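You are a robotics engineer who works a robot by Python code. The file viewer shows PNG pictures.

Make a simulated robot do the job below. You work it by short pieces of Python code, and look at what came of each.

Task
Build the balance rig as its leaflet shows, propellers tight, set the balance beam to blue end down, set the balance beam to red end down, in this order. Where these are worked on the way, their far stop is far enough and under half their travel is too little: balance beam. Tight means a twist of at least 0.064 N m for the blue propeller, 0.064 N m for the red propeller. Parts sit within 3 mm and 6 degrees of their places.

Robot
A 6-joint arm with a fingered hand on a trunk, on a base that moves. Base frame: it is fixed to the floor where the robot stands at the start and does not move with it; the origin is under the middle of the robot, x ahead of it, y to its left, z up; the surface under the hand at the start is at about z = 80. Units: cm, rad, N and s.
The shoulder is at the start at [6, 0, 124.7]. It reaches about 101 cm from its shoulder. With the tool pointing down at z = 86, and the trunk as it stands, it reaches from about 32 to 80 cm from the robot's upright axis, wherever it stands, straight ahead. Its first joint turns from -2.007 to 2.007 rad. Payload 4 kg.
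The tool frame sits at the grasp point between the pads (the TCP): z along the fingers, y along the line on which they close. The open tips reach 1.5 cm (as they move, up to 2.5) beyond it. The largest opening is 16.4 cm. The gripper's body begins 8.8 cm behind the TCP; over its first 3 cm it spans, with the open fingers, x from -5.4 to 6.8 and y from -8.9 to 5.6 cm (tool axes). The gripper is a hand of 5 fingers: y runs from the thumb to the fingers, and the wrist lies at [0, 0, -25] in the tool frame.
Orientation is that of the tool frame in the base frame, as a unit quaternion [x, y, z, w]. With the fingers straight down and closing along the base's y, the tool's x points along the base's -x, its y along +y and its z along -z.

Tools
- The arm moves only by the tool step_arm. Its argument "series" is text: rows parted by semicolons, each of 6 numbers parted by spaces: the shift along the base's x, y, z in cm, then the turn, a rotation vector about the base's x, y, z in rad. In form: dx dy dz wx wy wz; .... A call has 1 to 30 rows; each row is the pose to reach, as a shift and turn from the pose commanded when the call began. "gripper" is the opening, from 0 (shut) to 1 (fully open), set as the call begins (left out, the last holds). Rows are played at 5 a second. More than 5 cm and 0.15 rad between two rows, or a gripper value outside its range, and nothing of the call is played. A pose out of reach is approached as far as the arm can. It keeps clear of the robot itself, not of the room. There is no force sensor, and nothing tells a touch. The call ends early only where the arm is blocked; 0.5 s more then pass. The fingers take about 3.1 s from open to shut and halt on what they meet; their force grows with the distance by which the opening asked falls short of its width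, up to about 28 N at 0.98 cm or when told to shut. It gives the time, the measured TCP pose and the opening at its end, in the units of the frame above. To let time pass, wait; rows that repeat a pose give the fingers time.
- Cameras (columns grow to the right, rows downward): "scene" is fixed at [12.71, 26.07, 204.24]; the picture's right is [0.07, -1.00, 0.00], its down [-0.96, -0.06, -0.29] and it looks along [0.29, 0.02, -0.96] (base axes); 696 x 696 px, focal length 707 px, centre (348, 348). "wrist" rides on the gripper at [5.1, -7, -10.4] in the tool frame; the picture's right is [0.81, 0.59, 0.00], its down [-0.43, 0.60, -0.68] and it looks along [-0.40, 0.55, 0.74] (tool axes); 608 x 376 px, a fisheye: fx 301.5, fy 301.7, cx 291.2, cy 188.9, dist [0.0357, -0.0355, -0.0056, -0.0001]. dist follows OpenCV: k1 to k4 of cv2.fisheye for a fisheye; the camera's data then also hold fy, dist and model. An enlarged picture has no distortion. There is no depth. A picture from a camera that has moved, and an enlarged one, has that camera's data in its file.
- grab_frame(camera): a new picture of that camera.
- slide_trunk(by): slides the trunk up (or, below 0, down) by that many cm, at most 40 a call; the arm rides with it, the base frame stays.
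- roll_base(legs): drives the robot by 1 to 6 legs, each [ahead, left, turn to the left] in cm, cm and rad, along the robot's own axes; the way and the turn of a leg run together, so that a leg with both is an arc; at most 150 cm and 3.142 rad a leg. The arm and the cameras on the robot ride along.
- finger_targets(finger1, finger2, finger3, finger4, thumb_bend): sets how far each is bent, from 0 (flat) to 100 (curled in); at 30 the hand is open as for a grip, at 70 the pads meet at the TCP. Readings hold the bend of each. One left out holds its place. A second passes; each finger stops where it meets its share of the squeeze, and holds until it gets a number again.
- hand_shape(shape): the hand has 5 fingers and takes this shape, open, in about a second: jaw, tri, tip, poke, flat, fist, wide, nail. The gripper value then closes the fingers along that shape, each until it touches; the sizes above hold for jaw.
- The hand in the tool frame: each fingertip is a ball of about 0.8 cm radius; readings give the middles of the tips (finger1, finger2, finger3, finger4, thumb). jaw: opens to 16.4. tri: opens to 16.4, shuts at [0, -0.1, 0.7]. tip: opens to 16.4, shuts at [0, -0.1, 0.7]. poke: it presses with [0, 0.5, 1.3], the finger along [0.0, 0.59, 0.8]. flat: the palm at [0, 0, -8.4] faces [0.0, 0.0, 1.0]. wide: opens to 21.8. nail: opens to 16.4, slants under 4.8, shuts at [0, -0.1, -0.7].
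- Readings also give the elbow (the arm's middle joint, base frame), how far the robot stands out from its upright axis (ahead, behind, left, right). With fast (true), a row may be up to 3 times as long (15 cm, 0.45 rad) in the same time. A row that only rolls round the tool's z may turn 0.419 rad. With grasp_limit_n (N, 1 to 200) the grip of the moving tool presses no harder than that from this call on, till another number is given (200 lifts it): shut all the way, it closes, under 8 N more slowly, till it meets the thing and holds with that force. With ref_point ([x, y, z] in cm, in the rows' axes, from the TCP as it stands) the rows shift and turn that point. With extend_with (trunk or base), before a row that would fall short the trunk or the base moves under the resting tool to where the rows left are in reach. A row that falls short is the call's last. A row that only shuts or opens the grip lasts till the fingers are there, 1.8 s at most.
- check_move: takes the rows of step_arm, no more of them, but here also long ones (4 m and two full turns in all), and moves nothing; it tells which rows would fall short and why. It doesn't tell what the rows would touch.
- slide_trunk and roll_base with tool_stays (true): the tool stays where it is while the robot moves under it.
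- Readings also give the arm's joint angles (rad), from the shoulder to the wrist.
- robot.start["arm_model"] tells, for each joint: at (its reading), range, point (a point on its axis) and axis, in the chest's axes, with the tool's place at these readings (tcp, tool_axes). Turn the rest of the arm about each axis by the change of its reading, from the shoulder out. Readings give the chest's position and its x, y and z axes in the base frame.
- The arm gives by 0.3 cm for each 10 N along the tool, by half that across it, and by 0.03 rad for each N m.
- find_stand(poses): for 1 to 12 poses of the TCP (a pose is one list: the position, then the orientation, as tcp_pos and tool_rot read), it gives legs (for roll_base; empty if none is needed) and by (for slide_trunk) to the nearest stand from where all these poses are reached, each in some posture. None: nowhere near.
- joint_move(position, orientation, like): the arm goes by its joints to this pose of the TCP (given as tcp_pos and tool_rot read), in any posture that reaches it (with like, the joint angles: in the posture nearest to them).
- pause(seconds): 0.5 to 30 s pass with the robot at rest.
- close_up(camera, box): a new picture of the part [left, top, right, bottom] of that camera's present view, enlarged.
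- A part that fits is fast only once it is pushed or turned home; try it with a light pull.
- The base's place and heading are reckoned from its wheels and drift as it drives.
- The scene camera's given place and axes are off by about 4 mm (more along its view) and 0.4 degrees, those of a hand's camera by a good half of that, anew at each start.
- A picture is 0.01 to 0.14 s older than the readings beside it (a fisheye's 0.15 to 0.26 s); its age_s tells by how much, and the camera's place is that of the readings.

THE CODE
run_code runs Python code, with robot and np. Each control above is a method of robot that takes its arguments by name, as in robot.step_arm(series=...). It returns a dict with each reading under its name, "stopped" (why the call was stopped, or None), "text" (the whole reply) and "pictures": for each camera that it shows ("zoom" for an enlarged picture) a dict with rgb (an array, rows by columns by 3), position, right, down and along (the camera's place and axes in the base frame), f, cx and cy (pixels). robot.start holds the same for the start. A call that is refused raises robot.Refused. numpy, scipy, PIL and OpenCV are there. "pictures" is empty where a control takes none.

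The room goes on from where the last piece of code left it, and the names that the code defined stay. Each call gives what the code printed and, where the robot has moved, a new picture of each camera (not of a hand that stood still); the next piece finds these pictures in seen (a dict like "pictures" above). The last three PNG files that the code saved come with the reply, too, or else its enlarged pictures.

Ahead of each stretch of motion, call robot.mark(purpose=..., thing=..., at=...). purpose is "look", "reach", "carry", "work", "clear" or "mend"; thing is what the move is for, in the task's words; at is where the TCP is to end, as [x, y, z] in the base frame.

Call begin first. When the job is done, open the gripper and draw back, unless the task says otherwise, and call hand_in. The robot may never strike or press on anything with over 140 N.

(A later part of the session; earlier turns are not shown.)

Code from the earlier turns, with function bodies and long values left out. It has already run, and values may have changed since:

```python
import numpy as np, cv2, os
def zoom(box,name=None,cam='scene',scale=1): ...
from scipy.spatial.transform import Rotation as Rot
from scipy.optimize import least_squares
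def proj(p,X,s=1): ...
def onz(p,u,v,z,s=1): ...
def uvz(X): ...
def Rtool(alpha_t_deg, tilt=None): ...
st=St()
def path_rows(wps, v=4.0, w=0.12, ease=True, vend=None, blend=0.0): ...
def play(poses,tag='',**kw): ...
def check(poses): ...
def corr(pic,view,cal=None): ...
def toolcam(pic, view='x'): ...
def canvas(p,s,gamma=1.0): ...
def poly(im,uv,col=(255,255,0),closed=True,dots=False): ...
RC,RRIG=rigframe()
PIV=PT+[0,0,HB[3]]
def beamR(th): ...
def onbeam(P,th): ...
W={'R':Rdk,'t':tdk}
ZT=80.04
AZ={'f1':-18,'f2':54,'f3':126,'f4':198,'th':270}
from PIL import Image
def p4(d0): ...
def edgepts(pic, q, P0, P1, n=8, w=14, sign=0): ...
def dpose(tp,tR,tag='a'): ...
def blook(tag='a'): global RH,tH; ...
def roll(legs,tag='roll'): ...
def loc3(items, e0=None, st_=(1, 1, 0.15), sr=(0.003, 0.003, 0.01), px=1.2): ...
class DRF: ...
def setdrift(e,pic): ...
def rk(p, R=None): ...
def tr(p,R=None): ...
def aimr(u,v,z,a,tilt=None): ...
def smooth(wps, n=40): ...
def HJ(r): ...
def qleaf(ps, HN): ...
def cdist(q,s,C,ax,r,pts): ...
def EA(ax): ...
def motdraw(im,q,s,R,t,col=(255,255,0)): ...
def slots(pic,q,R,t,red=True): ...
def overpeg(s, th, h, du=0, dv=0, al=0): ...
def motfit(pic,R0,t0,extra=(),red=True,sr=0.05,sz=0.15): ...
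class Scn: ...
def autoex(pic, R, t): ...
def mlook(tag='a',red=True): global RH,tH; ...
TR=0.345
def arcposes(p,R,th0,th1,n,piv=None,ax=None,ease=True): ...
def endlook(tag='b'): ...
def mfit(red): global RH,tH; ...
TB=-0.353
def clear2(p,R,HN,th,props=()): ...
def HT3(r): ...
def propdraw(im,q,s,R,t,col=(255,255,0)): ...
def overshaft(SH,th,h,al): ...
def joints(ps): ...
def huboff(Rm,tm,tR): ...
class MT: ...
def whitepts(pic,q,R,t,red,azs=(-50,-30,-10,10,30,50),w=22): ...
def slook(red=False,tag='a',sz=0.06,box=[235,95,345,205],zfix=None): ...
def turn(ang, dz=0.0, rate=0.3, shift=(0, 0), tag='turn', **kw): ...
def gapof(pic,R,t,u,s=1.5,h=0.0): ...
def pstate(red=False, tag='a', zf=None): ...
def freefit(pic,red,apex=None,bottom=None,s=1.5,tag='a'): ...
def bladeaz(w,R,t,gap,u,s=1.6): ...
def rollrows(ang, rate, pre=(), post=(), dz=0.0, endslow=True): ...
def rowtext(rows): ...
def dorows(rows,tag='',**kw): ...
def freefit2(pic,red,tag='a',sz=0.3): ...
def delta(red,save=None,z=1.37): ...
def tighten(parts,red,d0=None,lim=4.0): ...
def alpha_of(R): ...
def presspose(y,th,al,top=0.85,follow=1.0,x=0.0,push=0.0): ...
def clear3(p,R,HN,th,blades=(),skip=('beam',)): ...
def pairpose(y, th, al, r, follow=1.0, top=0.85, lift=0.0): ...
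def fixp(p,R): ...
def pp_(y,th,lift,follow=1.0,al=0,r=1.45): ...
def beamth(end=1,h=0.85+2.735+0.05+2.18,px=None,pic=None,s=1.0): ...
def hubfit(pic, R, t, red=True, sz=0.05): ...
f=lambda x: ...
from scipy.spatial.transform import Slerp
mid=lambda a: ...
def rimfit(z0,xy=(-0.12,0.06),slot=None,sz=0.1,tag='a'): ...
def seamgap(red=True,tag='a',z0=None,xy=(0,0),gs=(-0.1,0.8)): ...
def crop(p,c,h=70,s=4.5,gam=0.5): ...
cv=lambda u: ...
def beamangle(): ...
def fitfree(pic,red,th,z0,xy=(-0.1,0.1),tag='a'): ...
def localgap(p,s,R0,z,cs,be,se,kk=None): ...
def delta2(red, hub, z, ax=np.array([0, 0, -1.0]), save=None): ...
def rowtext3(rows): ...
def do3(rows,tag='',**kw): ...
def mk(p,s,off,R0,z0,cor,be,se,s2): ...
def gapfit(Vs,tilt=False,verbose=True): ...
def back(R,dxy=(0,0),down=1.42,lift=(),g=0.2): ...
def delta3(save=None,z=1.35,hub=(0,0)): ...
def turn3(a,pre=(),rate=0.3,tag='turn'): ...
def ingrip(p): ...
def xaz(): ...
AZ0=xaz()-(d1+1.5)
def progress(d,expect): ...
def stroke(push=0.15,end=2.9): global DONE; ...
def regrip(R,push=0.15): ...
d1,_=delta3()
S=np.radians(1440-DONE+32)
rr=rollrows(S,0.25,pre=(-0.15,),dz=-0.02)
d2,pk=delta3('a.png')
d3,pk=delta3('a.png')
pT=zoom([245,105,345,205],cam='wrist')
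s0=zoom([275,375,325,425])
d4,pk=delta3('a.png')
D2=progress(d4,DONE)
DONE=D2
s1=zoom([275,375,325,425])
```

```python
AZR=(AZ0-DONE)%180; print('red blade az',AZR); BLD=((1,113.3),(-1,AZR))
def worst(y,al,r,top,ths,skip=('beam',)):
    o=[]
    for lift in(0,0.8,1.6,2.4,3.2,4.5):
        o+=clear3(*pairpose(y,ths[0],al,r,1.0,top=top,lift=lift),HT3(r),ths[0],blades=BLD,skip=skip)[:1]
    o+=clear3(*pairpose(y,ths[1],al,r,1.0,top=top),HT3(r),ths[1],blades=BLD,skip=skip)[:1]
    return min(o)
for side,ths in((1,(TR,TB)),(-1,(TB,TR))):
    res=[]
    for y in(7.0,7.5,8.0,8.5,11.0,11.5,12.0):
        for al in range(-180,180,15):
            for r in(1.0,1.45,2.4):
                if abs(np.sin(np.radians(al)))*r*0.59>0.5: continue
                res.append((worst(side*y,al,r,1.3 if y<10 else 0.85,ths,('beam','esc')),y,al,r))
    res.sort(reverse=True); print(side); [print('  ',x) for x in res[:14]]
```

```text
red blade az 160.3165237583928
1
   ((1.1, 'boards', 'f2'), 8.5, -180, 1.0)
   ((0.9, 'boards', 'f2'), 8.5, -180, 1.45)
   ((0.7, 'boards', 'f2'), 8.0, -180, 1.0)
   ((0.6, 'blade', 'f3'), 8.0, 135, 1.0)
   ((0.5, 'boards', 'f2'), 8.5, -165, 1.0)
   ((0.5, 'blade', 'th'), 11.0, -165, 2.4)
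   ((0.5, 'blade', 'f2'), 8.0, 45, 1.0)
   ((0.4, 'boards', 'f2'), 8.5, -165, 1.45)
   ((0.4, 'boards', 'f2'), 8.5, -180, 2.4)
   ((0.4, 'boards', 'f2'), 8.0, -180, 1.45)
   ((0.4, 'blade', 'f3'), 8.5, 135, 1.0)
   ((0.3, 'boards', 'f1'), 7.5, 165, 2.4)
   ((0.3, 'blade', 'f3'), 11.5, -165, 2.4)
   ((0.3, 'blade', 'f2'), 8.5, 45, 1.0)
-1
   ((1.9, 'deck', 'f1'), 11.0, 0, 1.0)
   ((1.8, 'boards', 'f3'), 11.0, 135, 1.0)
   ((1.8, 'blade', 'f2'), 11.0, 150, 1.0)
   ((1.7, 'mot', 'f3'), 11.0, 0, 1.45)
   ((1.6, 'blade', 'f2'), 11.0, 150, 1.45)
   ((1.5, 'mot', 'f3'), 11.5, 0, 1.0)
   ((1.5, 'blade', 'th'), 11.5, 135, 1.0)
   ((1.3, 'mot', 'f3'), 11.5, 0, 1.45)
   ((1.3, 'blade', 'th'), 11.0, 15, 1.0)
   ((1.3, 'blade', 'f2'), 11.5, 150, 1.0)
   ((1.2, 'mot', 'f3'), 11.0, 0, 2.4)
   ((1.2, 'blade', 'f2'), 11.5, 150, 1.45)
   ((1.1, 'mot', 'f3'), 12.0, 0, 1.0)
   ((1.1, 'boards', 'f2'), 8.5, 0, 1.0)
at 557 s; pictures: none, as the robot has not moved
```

```python
print(AZ, alpha_of(beamR(0)*beamR(TR).inv()*st.R))
def onepose(k,y,th,al,r,top,lift=0.0,follow=1.0):
    Rt=beamR(th*follow)*RRIG.inv()*Rtool(al); n=beamR(th).apply([0,0,1.]); a=np.radians(AZ[k])
    return onbeam([0,y,top],th)+n*(0.8+lift)-Rt.apply([r*np.cos(a),r*np.sin(a),0.68]),Rt
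def HTx(r,k):
    H,nm=HT3(r); keep=[i for i in range(len(nm)) if not(nm[i]==k and H[i,2]>-0.3)]; return H[keep],[nm[i] for i in keep]
def worst1(k,y,al,r,top,ths):
    o=[]; Hf=HT3(r); Hx=HTx(r,k)
    for lift in(0,1.2,2.4,3.6): o+=clear3(*onepose(k,y,ths[0],al,r,top,lift),Hf,ths[0],blades=BLD,skip=('beam','esc'))[:1]
    o+=clear3(*onepose(k,y,ths[1],al,r,top),Hf,ths[1],blades=BLD,skip=('beam','esc'))[:1]
    c=[x for x in clear3(*onepose(k,y,ths[1],al,r,top),Hx,ths[1],blades=BLD,skip=()) if x[2]!=k]
    return min(o+c[:1])
RES={}
for side,ths in((1,(TR,TB)),(-1,(TB,TR))):
    res=[]
    for k in('th','f2','f3'):
        for y in(7.5,8.5,11.0,12.0):
            for al in range(-165,61,15):
                for r in(2.4,3.5,4.8):
                    res.append((worst1(k,side*y,al,r,1.3 if y<10 else 0.85,ths),k,y,al,r))
    res.sort(reverse=True); RES[side]=res; print(side); [print('  ',x) for x in res[:14]]
```

```text
{'f1': -18, 'f2': 54, 'f3': 126, 'f4': 198, 'th': 270} -138.2631006394128
1
   ((2.0, 'deck', 'th'), 'th', 7.5, -30, 4.8)
   ((2.0, 'blade', 'th'), 'th', 8.5, -30, 4.8)
   ((1.9, 'mot', 'f2'), 'th', 8.5, 45, 4.8)
   ((1.9, 'boards', 'f3'), 'f3', 8.5, -105, 4.8)
   ((1.9, 'boards', 'f2'), 'f2', 8.5, -75, 4.8)
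   ((1.8, 'boards', 'f2'), 'f2', 8.5, -75, 3.5)
   ((1.6, 'deck', 'f3'), 'th', 8.5, -30, 3.5)
   ((1.6, 'blade', 'th'), 'th', 7.5, -150, 4.8)
   ((1.5, 'post', 'f3'), 'th', 7.5, -30, 3.5)
   ((1.5, 'boards', 'th'), 'th', 7.5, 30, 4.8)
   ((1.4, 'hub', 'f1'), 'th', 8.5, 30, 4.8)
   ((1.4, 'blade', 'th'), 'th', 7.5, -150, 3.5)
   ((1.3, 'deck', 'f3'), 'th', 8.5, -45, 4.8)
   ((1.3, 'deck', 'f3'), 'th', 7.5, -45, 4.8)
-1
   ((2.1, 'mot', 'f2'), 'th', 12.0, -105, 4.8)
   ((2.1, 'deck', 'th'), 'f3', 8.5, -105, 4.8)
   ((2.1, 'deck', 'th'), 'f3', 8.5, -120, 3.5)
   ((2.0, 'post', 'th'), 'f3', 11.0, -105, 4.8)
   ((2.0, 'blade', 'th'), 'f3', 12.0, 60, 4.8)
   ((2.0, 'blade', 'f3'), 'f2', 12.0, 60, 4.8)
   ((1.9, 'deck', 'f3'), 'f3', 7.5, -105, 4.8)
   ((1.9, 'deck', 'f3'), 'f3', 7.5, -120, 3.5)
   ((1.9, 'deck', 'f2'), 'f2', 7.5, -75, 4.8)
   ((1.8, 'blade', 'f3'), 'f2', 7.5, -60, 3.5)
   ((1.8, 'blade', 'f1'), 'th', 12.0, -150, 4.8)
   ((1.6, 'boards', 'f1'), 'th', 11.0, 15, 2.4)
   ((1.5, 'blade', 'f3'), 'f2', 11.0, 45, 4.8)
   ((1.4, 'mot', 'th'), 'f2', 11.0, 60, 4.8)
at 557 s; pictures: none, as the robot has not moved
```

```python
ALP=-105; RP=4.8
def op_(y,th,lift): return fixp(*onepose('f3',y,th,ALP,RP,1.3,lift))
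nR=W['R'].apply([0,0,1.]); p0,R0=st.p.copy(),st.R
pre=[(p0+nR*z,R0*Rot.from_rotvec([0,0,a])) for z,a in((0.05,0),(0.1,0),(0.3,-0.03),(0.75,-0.1),(1.4,-0.18))]
sv=(st.p,st.R); st.p,st.R=pre[-1]
wps=[(p0+nR*4.0,R0*Rot.from_rotvec([0,0,-0.3])),op_(-4,TR,6.0),op_(8.5,TR,6.0),op_(8.5,TR,1.8)]
psA=pre+path_rows(smooth(wps),4.0,0.12); st.p,st.R=sv
print(len(psA),check(psA)[:40])
for p,R in psA[4:]: print(uvz(p).round(1),clear3(*tr(p,R),HT3(RP),TR,blades=BLD,skip=()))
arcB=[op_(8.5,TR+(TB-TR)*s,-0.15) for s in np.linspace(0,1,9)]; mv=[op_(8.5,TB,6),op_(0,TB,6),op_(-8.5,TB,6)]; arcR=[op_(-8.5,TB+(TR-TB)*s,-0.15) for s in np.linspace(0,1,9)]
J=joints(psA+arcB+mv+arcR); print(J[len(psA)-1:].round(2)); print(check(psA+arcB+mv+arcR)[:60])
```

```text
16 every row is in reach
fingertips at the 
[50.8 19.3 92.8] [(1.9, 'blade', 'f3'), (3.1, 'hub', 'f3'), (3.2, 'mot', 'f3')]
[50.9 19.3 93.7] [(2.4, 'blade', 'f3'), (3.1, 'hub', 'f3'), (3.7, 'mot', 'f3')]
[51.4 21.  95.6] [(2.1, 'hub', 'f2'), (2.7, 'blade', 'f3'), (3.7, 'mot', 'f2')]
[52.2 24.  97. ] [(2.2, 'hub', 'f2'), (3.1, 'blade', 'f2'), (4.0, 'mot', 'f2')]
[53.  27.3 98.1] [(4.1, 'boards', 'th'), (4.5, 'hub', 'f2'), (5.0, 'blade', 'f2')]
[53.6 30.6 99.2] [(3.9, 'boards', 'f3'), (5.2, 'sock', 'f3'), (5.5, 'deck', 'f3')]
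[ 54.1  34.  100.3] [(3.1, 'boards', 'f3'), (4.1, 'sock', 'f3'), (5.0, 'deck', 'f3')]
[ 54.4  37.4 101.5] [(3.1, 'boards', 'f3'), (4.0, 'sock', 'f3'), (4.5, 'blade', 'th')]
[ 54.5  40.7 102.6] [(3.0, 'boards', 'f3'), (3.1, 'blade', 'th'), (4.0, 'sock', 'f3')]
[ 54.5  44.3 102.8] [(2.8, 'boards', 'f3'), (3.0, 'blade', 'th'), (4.0, 'hub', 'th')]
[ 54.5  46.2 101.4] [(2.3, 'blade', 'f3'), (2.4, 'boards', 'f3'), (2.8, 'esc', 'f3')]
[ 54.5  46.7 100.4] [(1.6, 'esc', 'f3'), (1.7, 'beam', 'f3'), (2.0, 'boards', 'f3')]
[[-0.57  0.53  0.    1.94  0.57  0.55  1.94]
 [-0.58  0.58  0.    1.93  0.6   0.52  1.91]
 [-0.62  0.61  0.    1.87  0.41  0.54  2.12]
 [-0.66  0.65  0.    1.81  0.24  0.58  2.31]
 [-0.7   0.69  0.    1.75  0.11  0.64  2.46]
 [-0.73  0.75  0.    1.69 -0.    0.71  2.58]
 [-0.76  0.8   0.    1.62 -0.09  0.79  2.67]
 [-0.79  0.86  0.    1.55 -0.16  0.87  2.74]
 [-0.81  0.92  0.    1.47 -0.22  0.95  2.8 ]
 [-0.84  0.99  0.    1.39 -0.27  1.04  2.85]
 [-0.86  0.92  0.    1.35 -0.25  1.16  2.83]
 [-0.77  0.73  0.    1.62 -0.29  1.06  2.78]
 [-0.66  0.56  0.    1.82 -0.33  1.01  2.71]
 [-0.63  0.65  0.    1.86 -0.37  0.88  2.74]
 [-0.59  0.62  0.    1.91 -0.31  0.79  2.67]
 [-0.55  0.59  0.    1.96 -0.24  0.7   2.58]
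 [-0.5   0.57  0.    2.   -0.14  0.62  2.46]
 [-0.46  0.56  0.    2.04 -0.01  0.54  2.3 ]
 [-0.41  0.56  0.    2.07  0.16  0.49  2.11]
 [-0.36  0.56  0.    2.09  0.37  0.45  1.87]
 [-0.31  0.58  0.    2.11  0.61  0.44  1.6 ]
 [-0.27  0.6   0.    2.13  0.83  0.46  1.35]]
every row is in reach
fingertips at the last pose, as now be
at 557 s; pictures: scene, wrist
```

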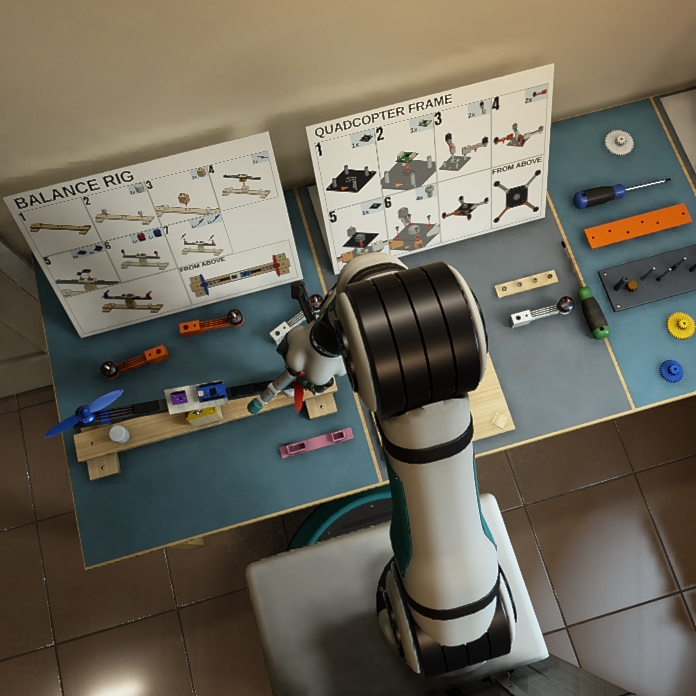

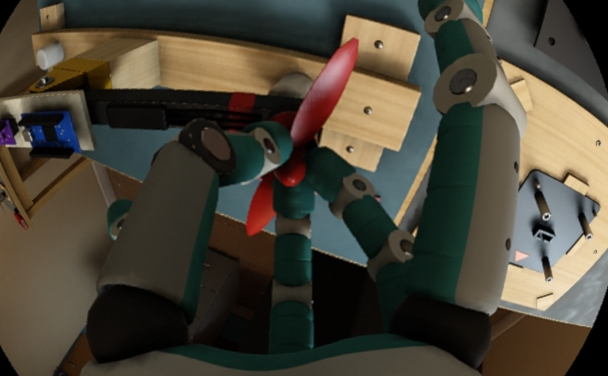

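```python
q=corr(robot.grab_frame(camera='scene')['pictures']['scene'],'S')
A=onz(q,82,337,ZT+0.1); B_=onz(q,303,281,ZT+0.1); print('leaflet foot',uvz(A),uvz(B_))
e=(B_-A)/np.linalg.norm(B_-A); nb=np.cross([0,0,1.],e); 
if uvz(nb)[0]<0: nb=-nb
s_=least_squares(lambda x:np.r_[proj(q,A+nb*x[0]+[0,0,x[1]])-[5,197],proj(q,B_+nb*x[0]+[0,0,x[1]])-[269,132]],[10,20]); print('top: back, up',s_.x,s_.fun)
upv=nb*s_.x[0]+[0,0,s_.x[1]]; nl=np.cross(e,upv); nl/=np.linalg.norm(nl); nl*=-np.sign(nl@nb)
H,nm=HT3(RP); dm=[]
for p,R in psA+arcB+mv+arcR:
    pt,Rt=tr(p,R); Wp=Rt.apply(H[:,:3])+pt; d=(Wp-A)@nl-H[:,3]; dm.append((round(float(d.min()),1),nm[int(d.argmin())],round(float((Wp[:,2]-H[:,3]).min()),1)))
print(min(dm),min(x[2] for x in dm))
```

```text
leaflet foot [70.98  56.837 80.14 ] [70.63  15.051 80.14 ]
top: back, up [15.14  26.107] [-0.281 -1.18   0.271  1.218]
(9.1, 'f1', 87.6) 87.6
at 557 s; pictures: none, as the robot has not moved
```

```python
robot.mark(purpose='reach',thing='balance beam',at=[float(x) for x in psA[-1][0]])
r=play(psA+[psA[-1]],'to blue side',gripper=0.5,grasp_limit_n=200); print(r['fingertips'])
p=zoom([245,335,345,435],'a.png',scale=1.3)
w=zoom([150,60,450,330],cam='wrist'); q=toolcam(w); tpt,tRt=tr(np.array(r['tcp_pos']),Rot.from_quat(r['tool_rot'])); im=canvas(w,1.5,0.5)
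for y0,y1 in((6,9.5),):
    poly(im,proj(q,tRt.inv().apply(np.array([onbeam([x,y,1.3],TR) for x,y in((-0.75,y0),(0.75,y0),(0.75,y1),(-0.75,y1),(-0.75,y0))])-tpt),1.5),(0,255,0))
poly(im,proj(q,tRt.inv().apply(np.array([onbeam([x,y,2.2],TR) for x,y in((-2,-4.7),(2,-4.7),(2,4.7),(-2,4.7),(-2,-4.7))])-tpt),1.5),(255,255,0))
Image.fromarray(im).save('b.png')
print('f3 in beam frame',beamR(TR).inv().apply(tRt.apply(r['fingertips'][2])+tpt-PIV))
```

```text
to blue side t 562.2 stopped None uvz [ 54.29   46.865 100.42 ] err(uvz) [-0.218  0.149  0.056] rot err [0.002 0.005 0.004] open 8.21
[[11.26, -3.55, -1.15], [2.93, 4.02, 0.57], [-2.94, 4.05, 0.69], [-11.25, -3.68, -1.05], [0.05, -4.92, 0.63]]
f3 in beam frame [-0.374  8.395  3.797]
at 562 s; pictures: scene, wrist, a.png, b.png
```

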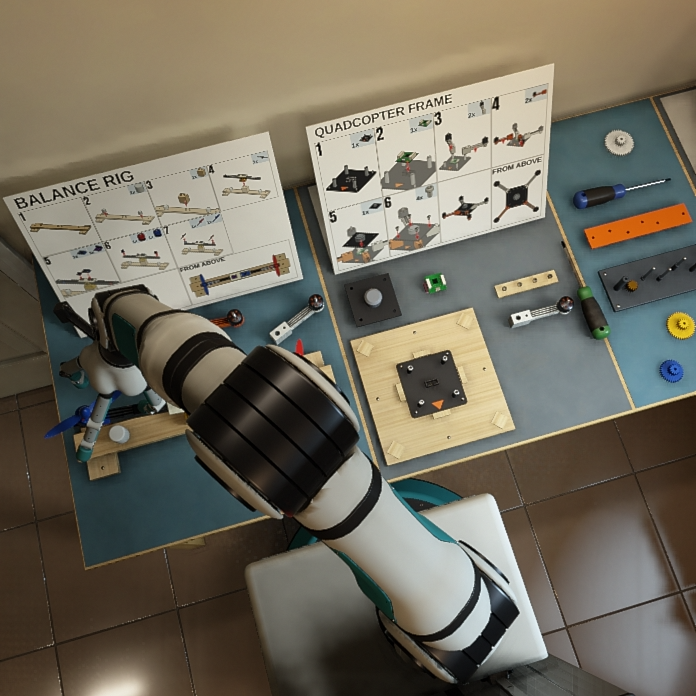

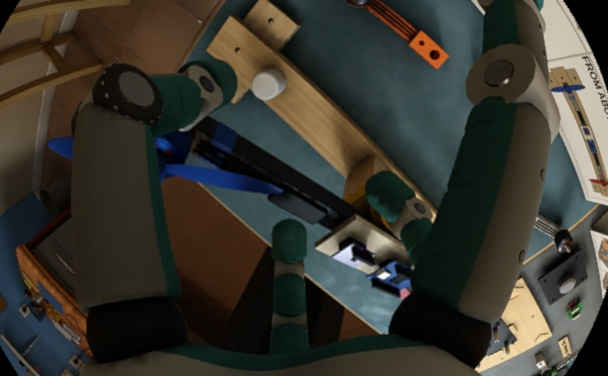

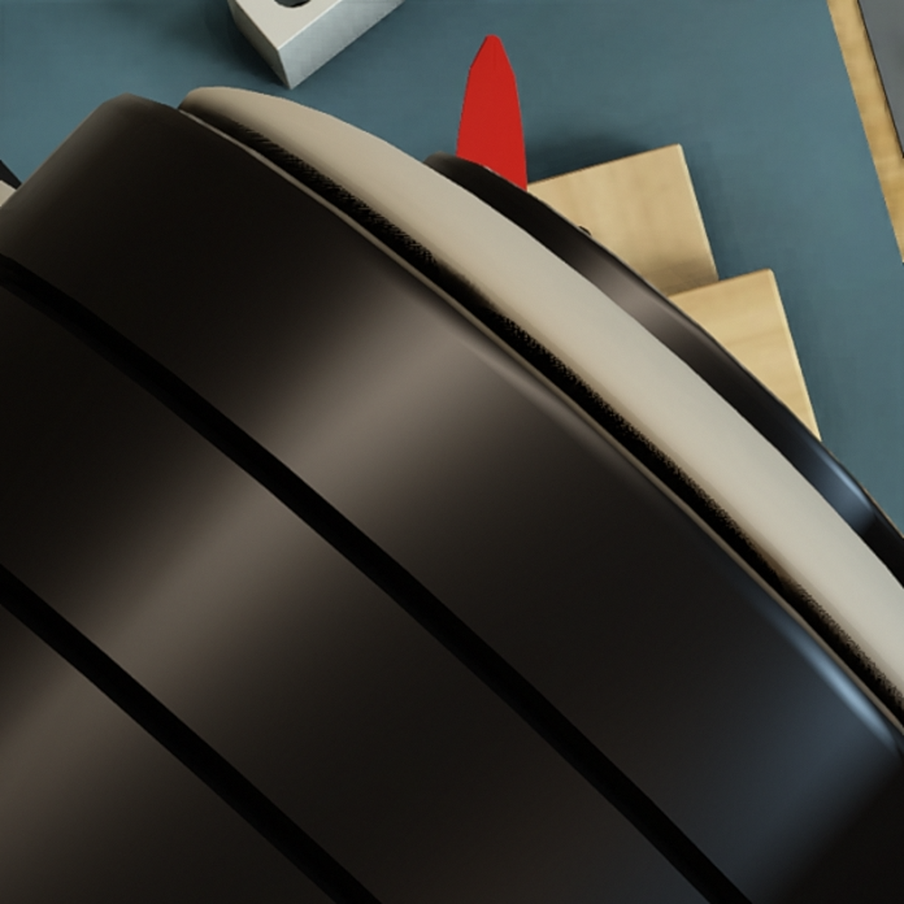

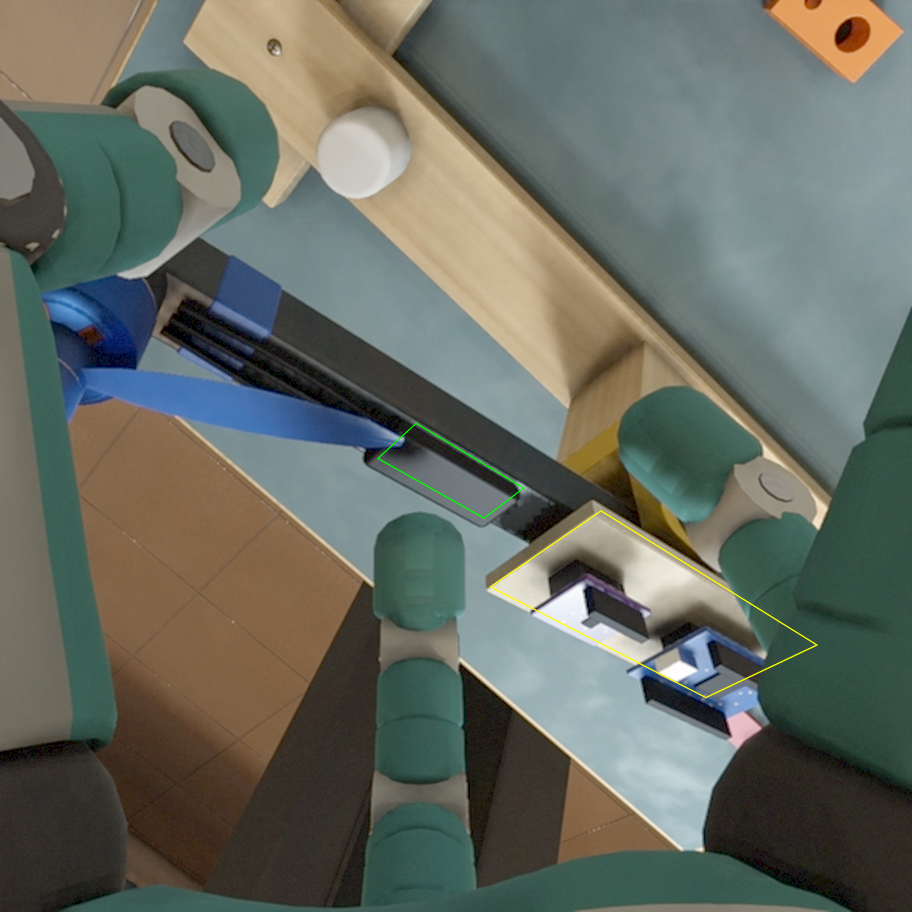

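```python
def op_(y,th,lift):
    p,R=onepose('f3',y,th,ALP,4.95,1.42,lift); return fixp(p+beamR(th).apply([0.12,0,0]),R)
s=np.linspace(0,1,13)[1:]; s=0.45*s+0.55*(1-np.cos(np.pi*s))/2
ps=[op_(8.5,TR,1.0),op_(8.5,TR,0.3)]+[op_(8.5,TR+(TB-TR)*a,-0.1) for a in s]+[op_(8.5,TB,-0.25)]*2
print(check(ps)[:30])
robot.mark(purpose='work',thing='balance beam',at=[float(x) for x in ps[-1][0]])
r=play(ps,'blue down'); print(r['fingertips'][2],r['joint angles'])
def redangle(pix,p,s=1.0):
    q=corr(p,'S'); return least_squares(lambda x:proj(q,onbeam([x[1],-16.816,0.85+2.735+2.2],x[0]),s)-pix,[0,0.0]).x
p=zoom([235,320,335,420]); q=corr(p,'S'); im=canvas(p,1.3,0.8); e=np.array([np.cos(np.radians(AZR)),np.sin(np.radians(AZR)),0])*6.36
for P in([0.06,-16.816,5.78],np.array([0.06,-16.816,4.0])+e,np.array([0.06,-16.816,4.0])-e):
    u=proj(q,onbeam(P,TB),1.3); cv2.circle(im,(int(round(u[0])),int(round(u[1]))),4,(0,255,0),1)
Image.fromarray(im).save('a.png')
```

```text
every row is in reach
fingerti
blue down t 565.5 stopped None uvz [54.714 49.601 91.11 ] err(uvz) [-0.04   0.365  0.478] rot err [-0.005  0.013  0.003] open 8.26
[-2.85, 4.03, 0.62] [-0.834, 0.988, 0.0, 1.377, -0.26, 1.068, 2.829]
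at 566 s; pictures: scene, wrist, a.png
```

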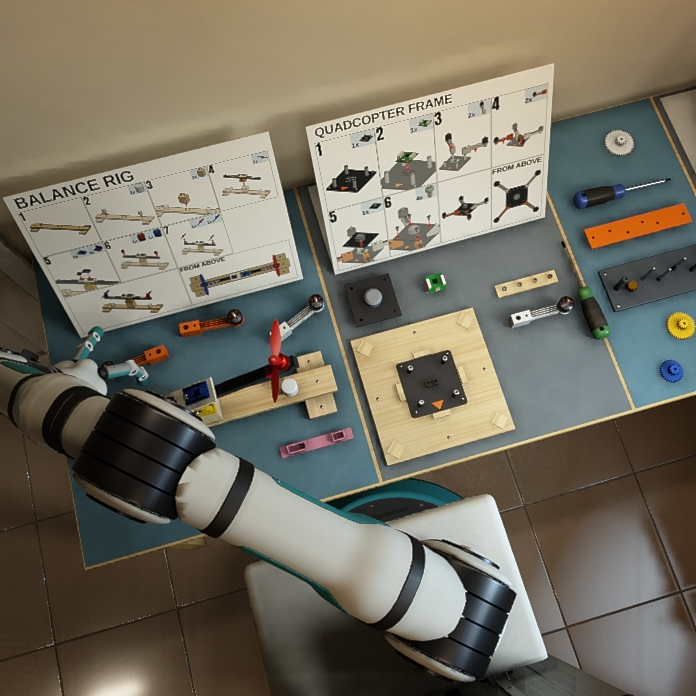

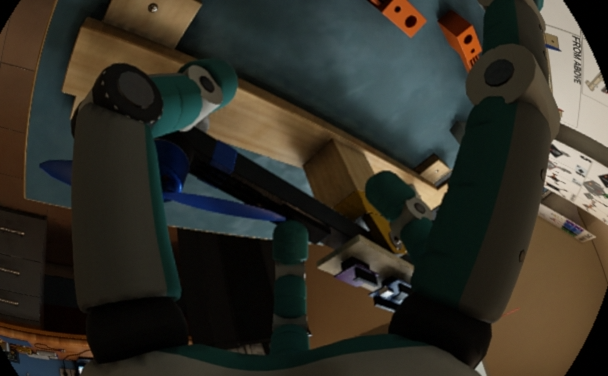

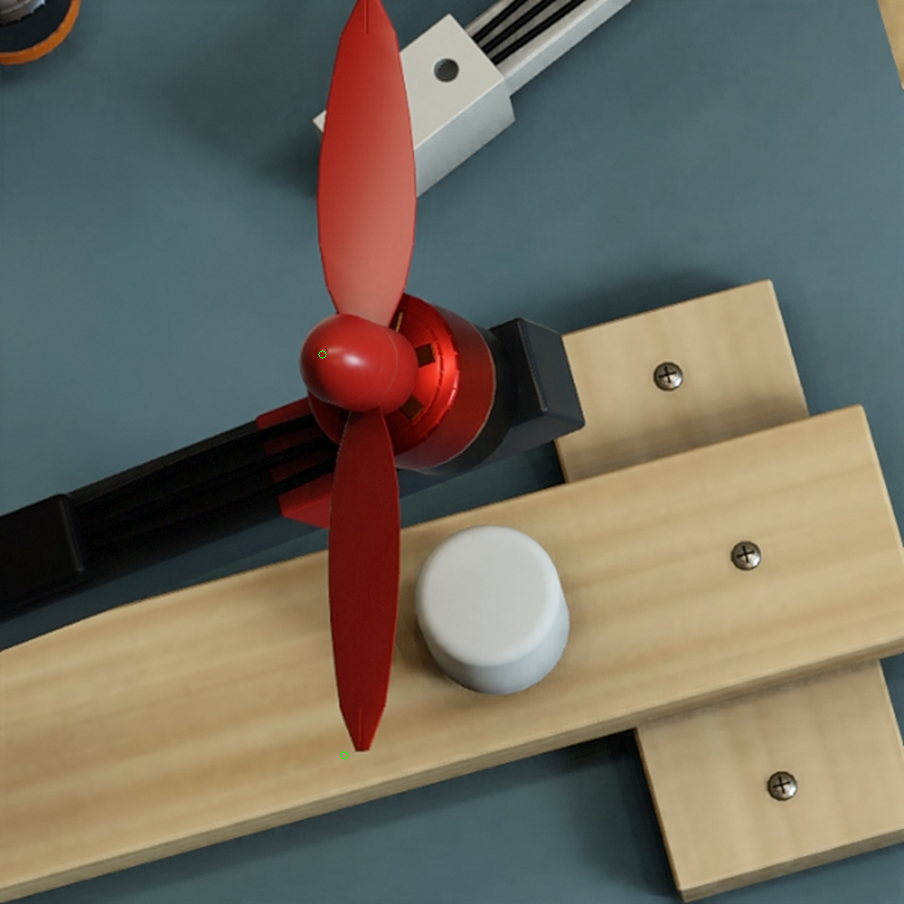

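```python
def tipaz(p,px,th,s=1.0,x0=0.06):
    q=corr(p,'S'); r=least_squares(lambda x:proj(q,onbeam([x0+x[1]*np.cos(x[0]),-16.816+x[1]*np.sin(x[0]),4.0],th),s)-px,[np.radians(161),6.36]); return np.degrees(r.x[0]).round(2),r.x[1].round(2)
print('before last twist',tipaz(s0,(327,511),0.347),'after',tipaz(s1,(1022-696,511),0.347))
p=zoom([225,305,335,415]); Image.fromarray(canvas(p,1.4,0.8)).save('a.png'); q=corr(p,'S')
g=cv2.GaussianBlur(p['rgb'].astype(np.float32),(0,0),0.7); m=(g[...,0]>2.0*g[...,1]+5).astype(np.uint8); n,lab,stt,_=cv2.connectedComponentsWithStats(m); k=1+np.argmax(stt[1:,4]); ys,xs=np.nonzero(lab==k)
T=[np.array([xs[ys>ys.max()-3].mean(),ys.max()+0.5]),np.array([xs[ys<ys.min()+3].mean(),ys.min()-0.5])]; print(T)
def f(x):
    e=np.array([np.cos(x[1]),np.sin(x[1]),0])*x[2]; c=np.array([x[3],-16.816,4.0]); return np.r_[proj(q,onbeam(c+e,x[0]))-T[0],proj(q,onbeam(c-e,x[0]))-T[1]]
r_=least_squares(f,[TB,np.radians(161),6.36,0]); print('beam %.3f az %.1f r %.2f x %.2f'%(r_.x[0],np.degrees(r_.x[1]),r_.x[2],r_.x[3]))
```

```text
before last twist (np.float64(164.11), np.float64(6.32)) after (np.float64(164.01), np.float64(6.32))
[array([316.5, 619.5]), array([321.125,  88.5  ])]
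beam -0.357 az 163.8 r 6.37 x 0.14
at 566 s; pictures: a.png
```

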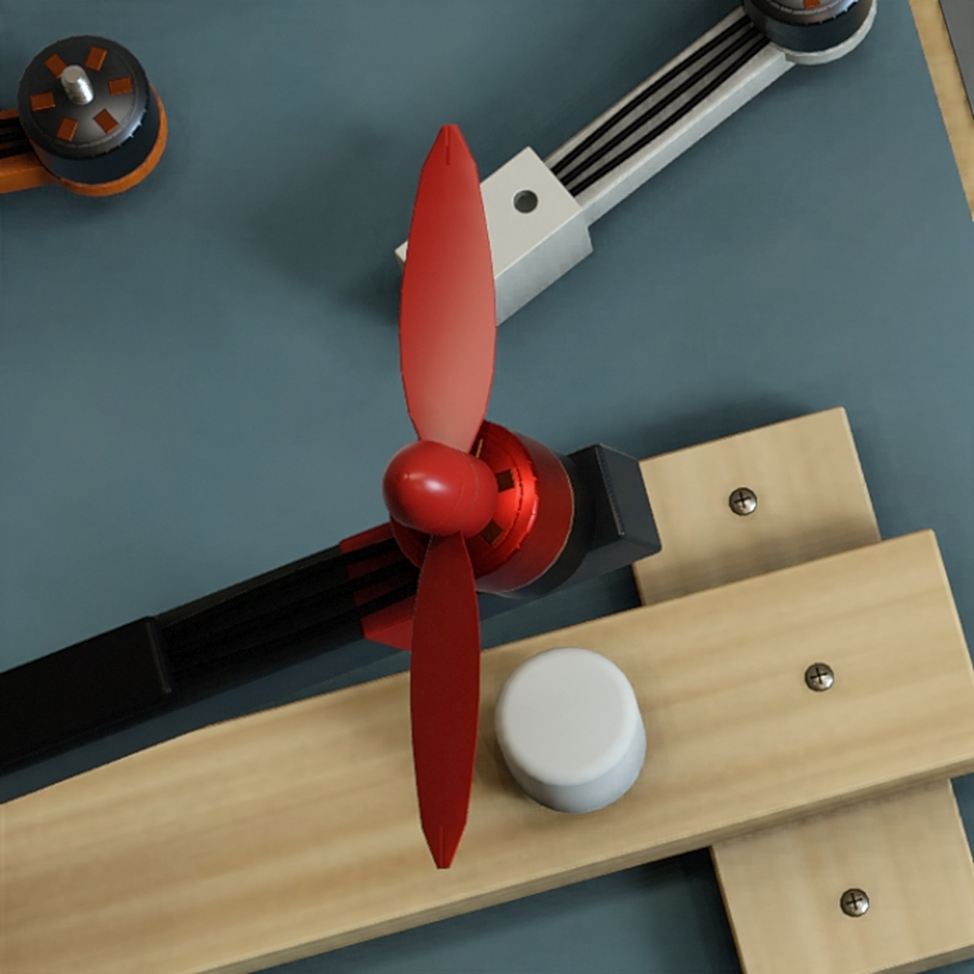

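```python
wps=[op_(8.5,TB,6.0),op_(0,TB,6.0),op_(-8.5,TB,6.0),op_(-8.5,TB,1.6)]
pre=[op_(8.5,TB,0.5),op_(8.5,TB,1.8)]; sv=(st.p,st.R); st.p,st.R=pre[-1]
ps=pre+path_rows(smooth(wps),3.5,0.12); st.p,st.R=sv
BLD=((1,113.3),(-1,163.8)); cl=[clear3(*tr(p,R),HT3(4.95),TB,blades=BLD,skip=('esc','beam'))[0] for p,R in ps]; print(cl,check(ps)[:30])
assert min(cl)[0]>1.3
robot.mark(purpose='reach',thing='balance beam',at=[float(x) for x in ps[-1][0]])
r=play(ps+[ps[-1]],'to red side')
w=zoom([150,60,450,330],cam='wrist'); q=toolcam(w); tpt,tRt=tr(np.array(r['tcp_pos']),Rot.from_quat(r['tool_rot'])); im=canvas(w,1.5,0.5)
poly(im,proj(q,tRt.inv().apply(np.array([onbeam([x,y,1.45],TB) for x,y in((-0.75,-6),(0.75,-6),(0.75,-9.5),(-0.75,-9.5),(-0.75,-6))])-tpt),1.5),(0,255,0))
poly(im,proj(q,tRt.inv().apply(np.array([onbeam([x,y,2.2],TB) for x,y in((-2,-4.7),(2,-4.7),(2,4.7),(-2,4.7),(-2,-4.7))])-tpt),1.5),(255,255,0))
Image.fromarray(im).save('b.png'); print('f3 in beam frame',beamR(TB).inv().apply(tRt.apply(r['fingertips'][2])+tpt-PIV))
p=zoom([50,375,170,495]); q=corr(p,'S'); im=canvas(p,1.3,0.7); e=np.array([np.cos(np.radians(113.3)),np.sin(np.radians(113.3)),0])*6.38
for P in([0,16.816,5.8],np.array([0,16.816,4.05])+e,np.array([0,16.816,4.05])-e):
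    u=proj(q,onbeam(P,TB),1.3); cv2.circle(im,(int(round(u[0])),int(round(u[1]))),4,(0,255,0),1)
Image.fromarray(im).save('a.png')
```

```text
[(1.9, 'boards', 'f3'), (1.9, 'blade', 'f3'), (2.1, 'blade', 'f3'), (3.3, 'boards', 'f3'), (3.1, 'boards', 'f3'), (3.2, 'boards', 'f3'), (3.2, 'boards', 'f3'), (3.1, 'boards', 'f3'), (3.3, 'boards', 'f3'), (3.1, 'boards', 'th'), (2.7, 'deck', 'th')] every row is in reach
fingerti
to red side t 568.1 stopped None uvz [54.517 33.958 98.19 ] err(uvz) [-0.183  0.034 -0.055] rot err [0.004 0.009 0.006] open 8.23
f3 in beam frame [ 0.014 -8.451  3.742]
at 568 s; pictures: scene, wrist, b.png, a.png
```

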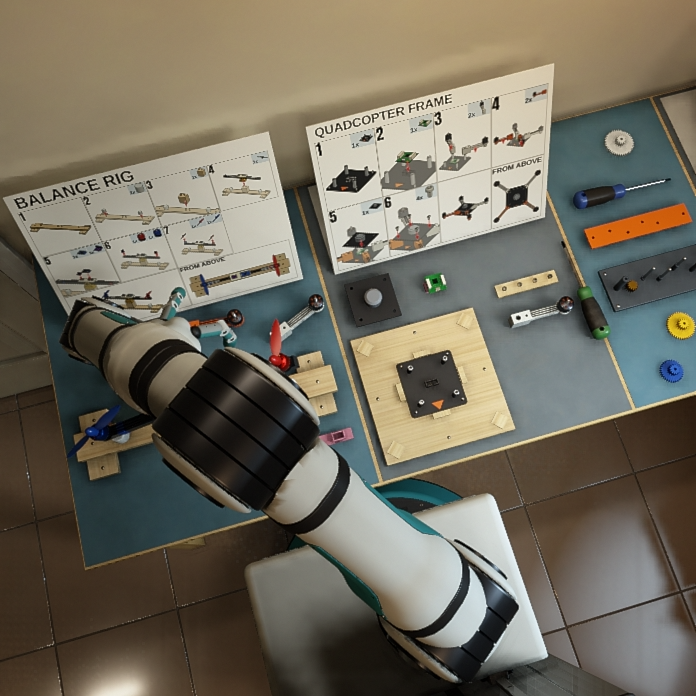

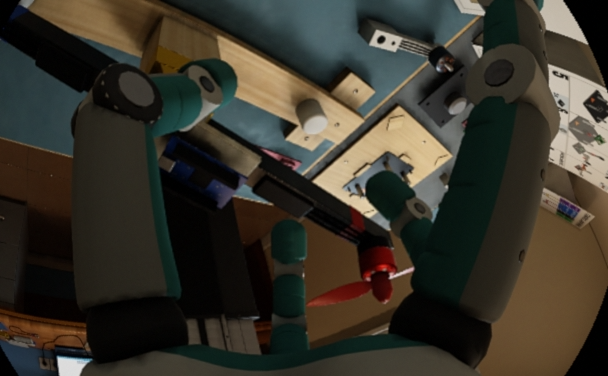

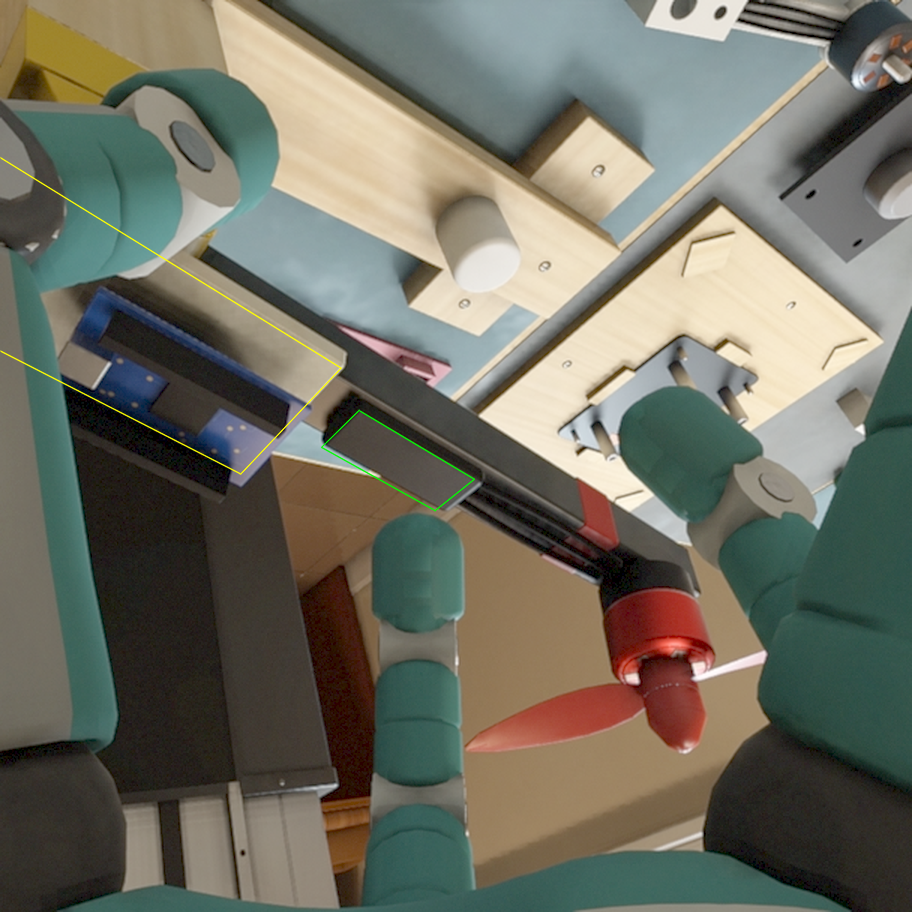

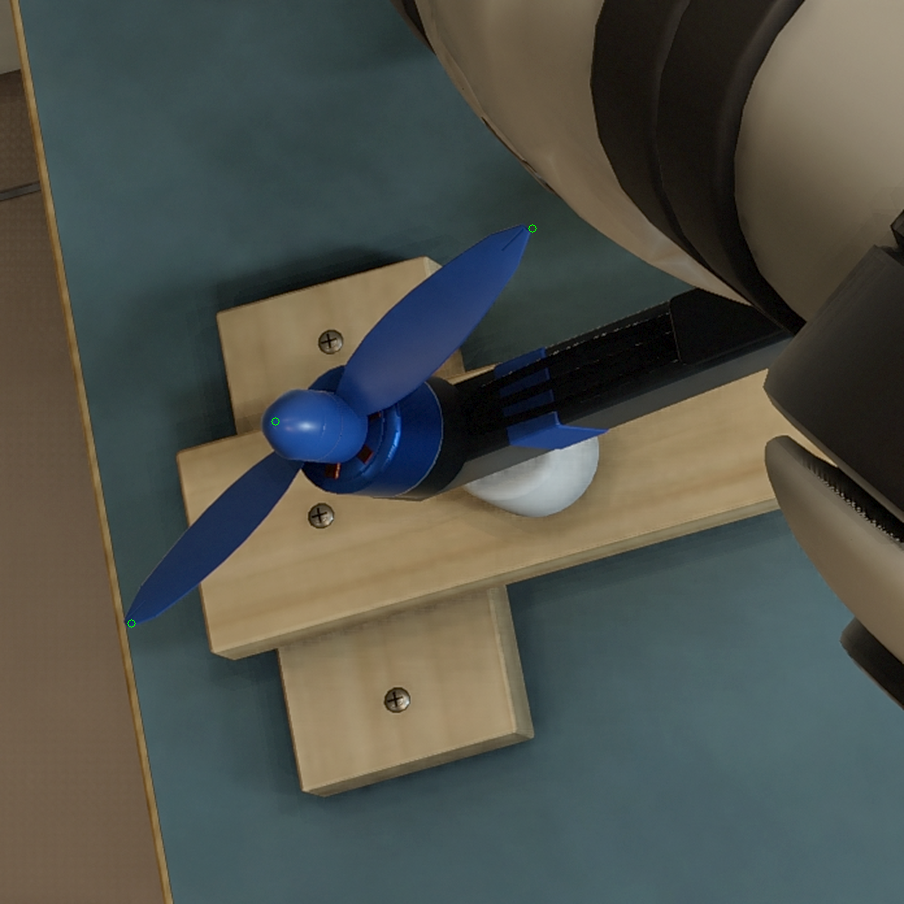

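```python
ps=[op_(-8.5,TB,0.9),op_(-8.5,TB,0.3)]+[op_(-8.5,TB+(TR-TB)*a,-0.05) for a in s]+[op_(-8.5,TR,-0.15)]*2
print(check(ps)[:30])
robot.mark(purpose='work',thing='balance beam',at=[float(x) for x in ps[-1][0]])
r=play(ps,'red down'); print(r['fingertips'][2],r['joint angles']); beamangle()
```

```text
every row is in reach
fingerti
red down t 571.7 stopped None uvz [54.683 31.447 93.38 ] err(uvz) [-0.009  0.023  0.456] rot err [-0.008  0.012  0.009] open 8.2
[-2.88, 3.83, 0.58] [-0.265, 0.586, 0.0, 2.115, 0.771, 0.483, 1.4]
beam angle 0.352 blue blade az 113.3 r 6.38 [0.7 0.5 0.6 0.5 0.5]
at 572 s; pictures: scene, wrist, 1292_zoom.png
```

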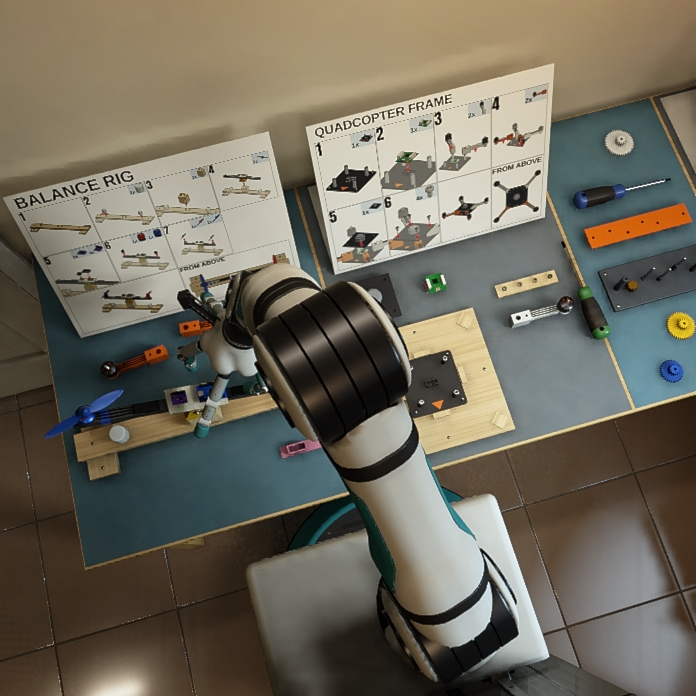

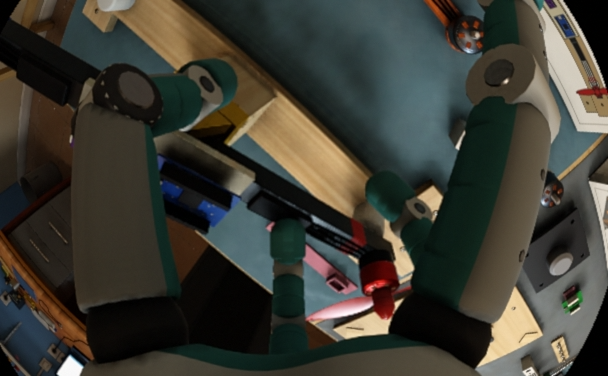

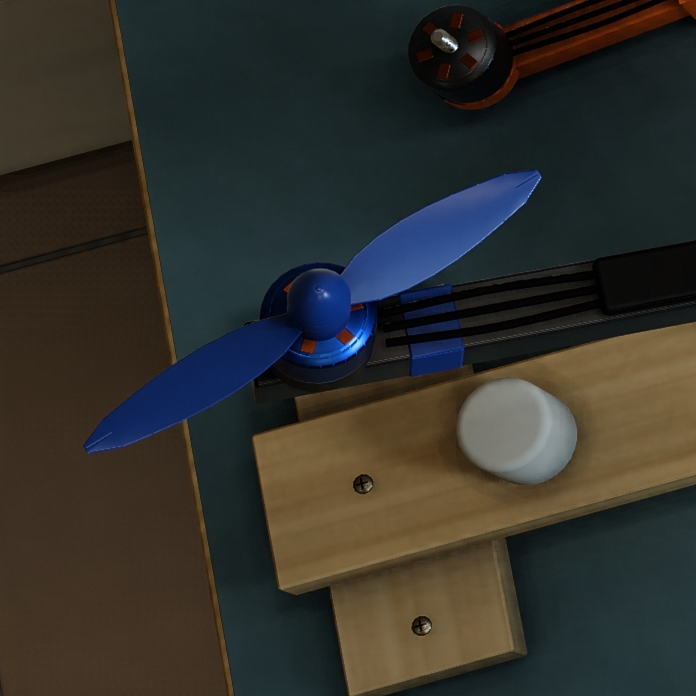

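```python
pre=[op_(-8.5,TR,0.6),op_(-8.5,TR,2.2),op_(-8.5,TR,4.8)]; sv=(st.p,st.R); st.p,st.R=pre[-1]
end=aimr(50,-2,108,-105)
wps=[op_(-8.5,TR,13.0),(aimr(52,12,109,0)[0],Slerp([0,1],Rot.concatenate([st.R,end[1]]))(0.5)),end]
ps=pre+path_rows(smooth(wps),4.5,0.12); st.p,st.R=sv
cl=[min(clear3(*tr(p,R),HT3(r_),TR,blades=BLD,skip=('esc','beam'))[0] for r_ in(4.95,min(8.9,4.95+0.6*(i+1)))) for i,(p,R) in enumerate(ps)]; print(cl,check(ps)[:30],joints(ps)[-1])
assert min(cl)[0]>1.3
robot.mark(purpose='clear',thing='balance beam',at=[float(x) for x in ps[-1][0]])
r=play(ps,'draw back',gripper=1.0); beamangle()
p=zoom([35,300,355,500],'a.png',scale=1.5)
p=zoom([150,360,250,440],'b.png',scale=1.4)
```

```text
[(2.5, 'deck', 'th'), (3.0, 'boards', 'th'), (4.0, 'boards', 'th'), (5.1, 'boards', 'th'), (7.1, 'hub', 'f3'), (9.4, 'hub', 'f3'), (11.9, 'hub', 'f3'), (14.0, 'hub', 'f3'), (15.4, 'hub', 'th'), (16.0, 'hub', 'th'), (16.4, 'hub', 'th'), (17.4, 'hub', 'th'), (18.4, 'hub', 'th'), (19.0, 'hub', 'th')] every row is in reach
fingerti [0.351 0.138 0.    2.236 0.    0.768 1.49 ]
draw back t 575.0 stopped None uvz [ 49.806  -2.052 107.98 ] err(uvz) [-0.289 -0.035  0.13 ] rot err [0.004 0.001 0.004] open 16.38
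beam angle 0.347 blue blade az 113.2 r 6.38 [1.  0.7 0.9 0.7 0.7]
at 575 s; pictures: scene, wrist, a.png, b.png
```

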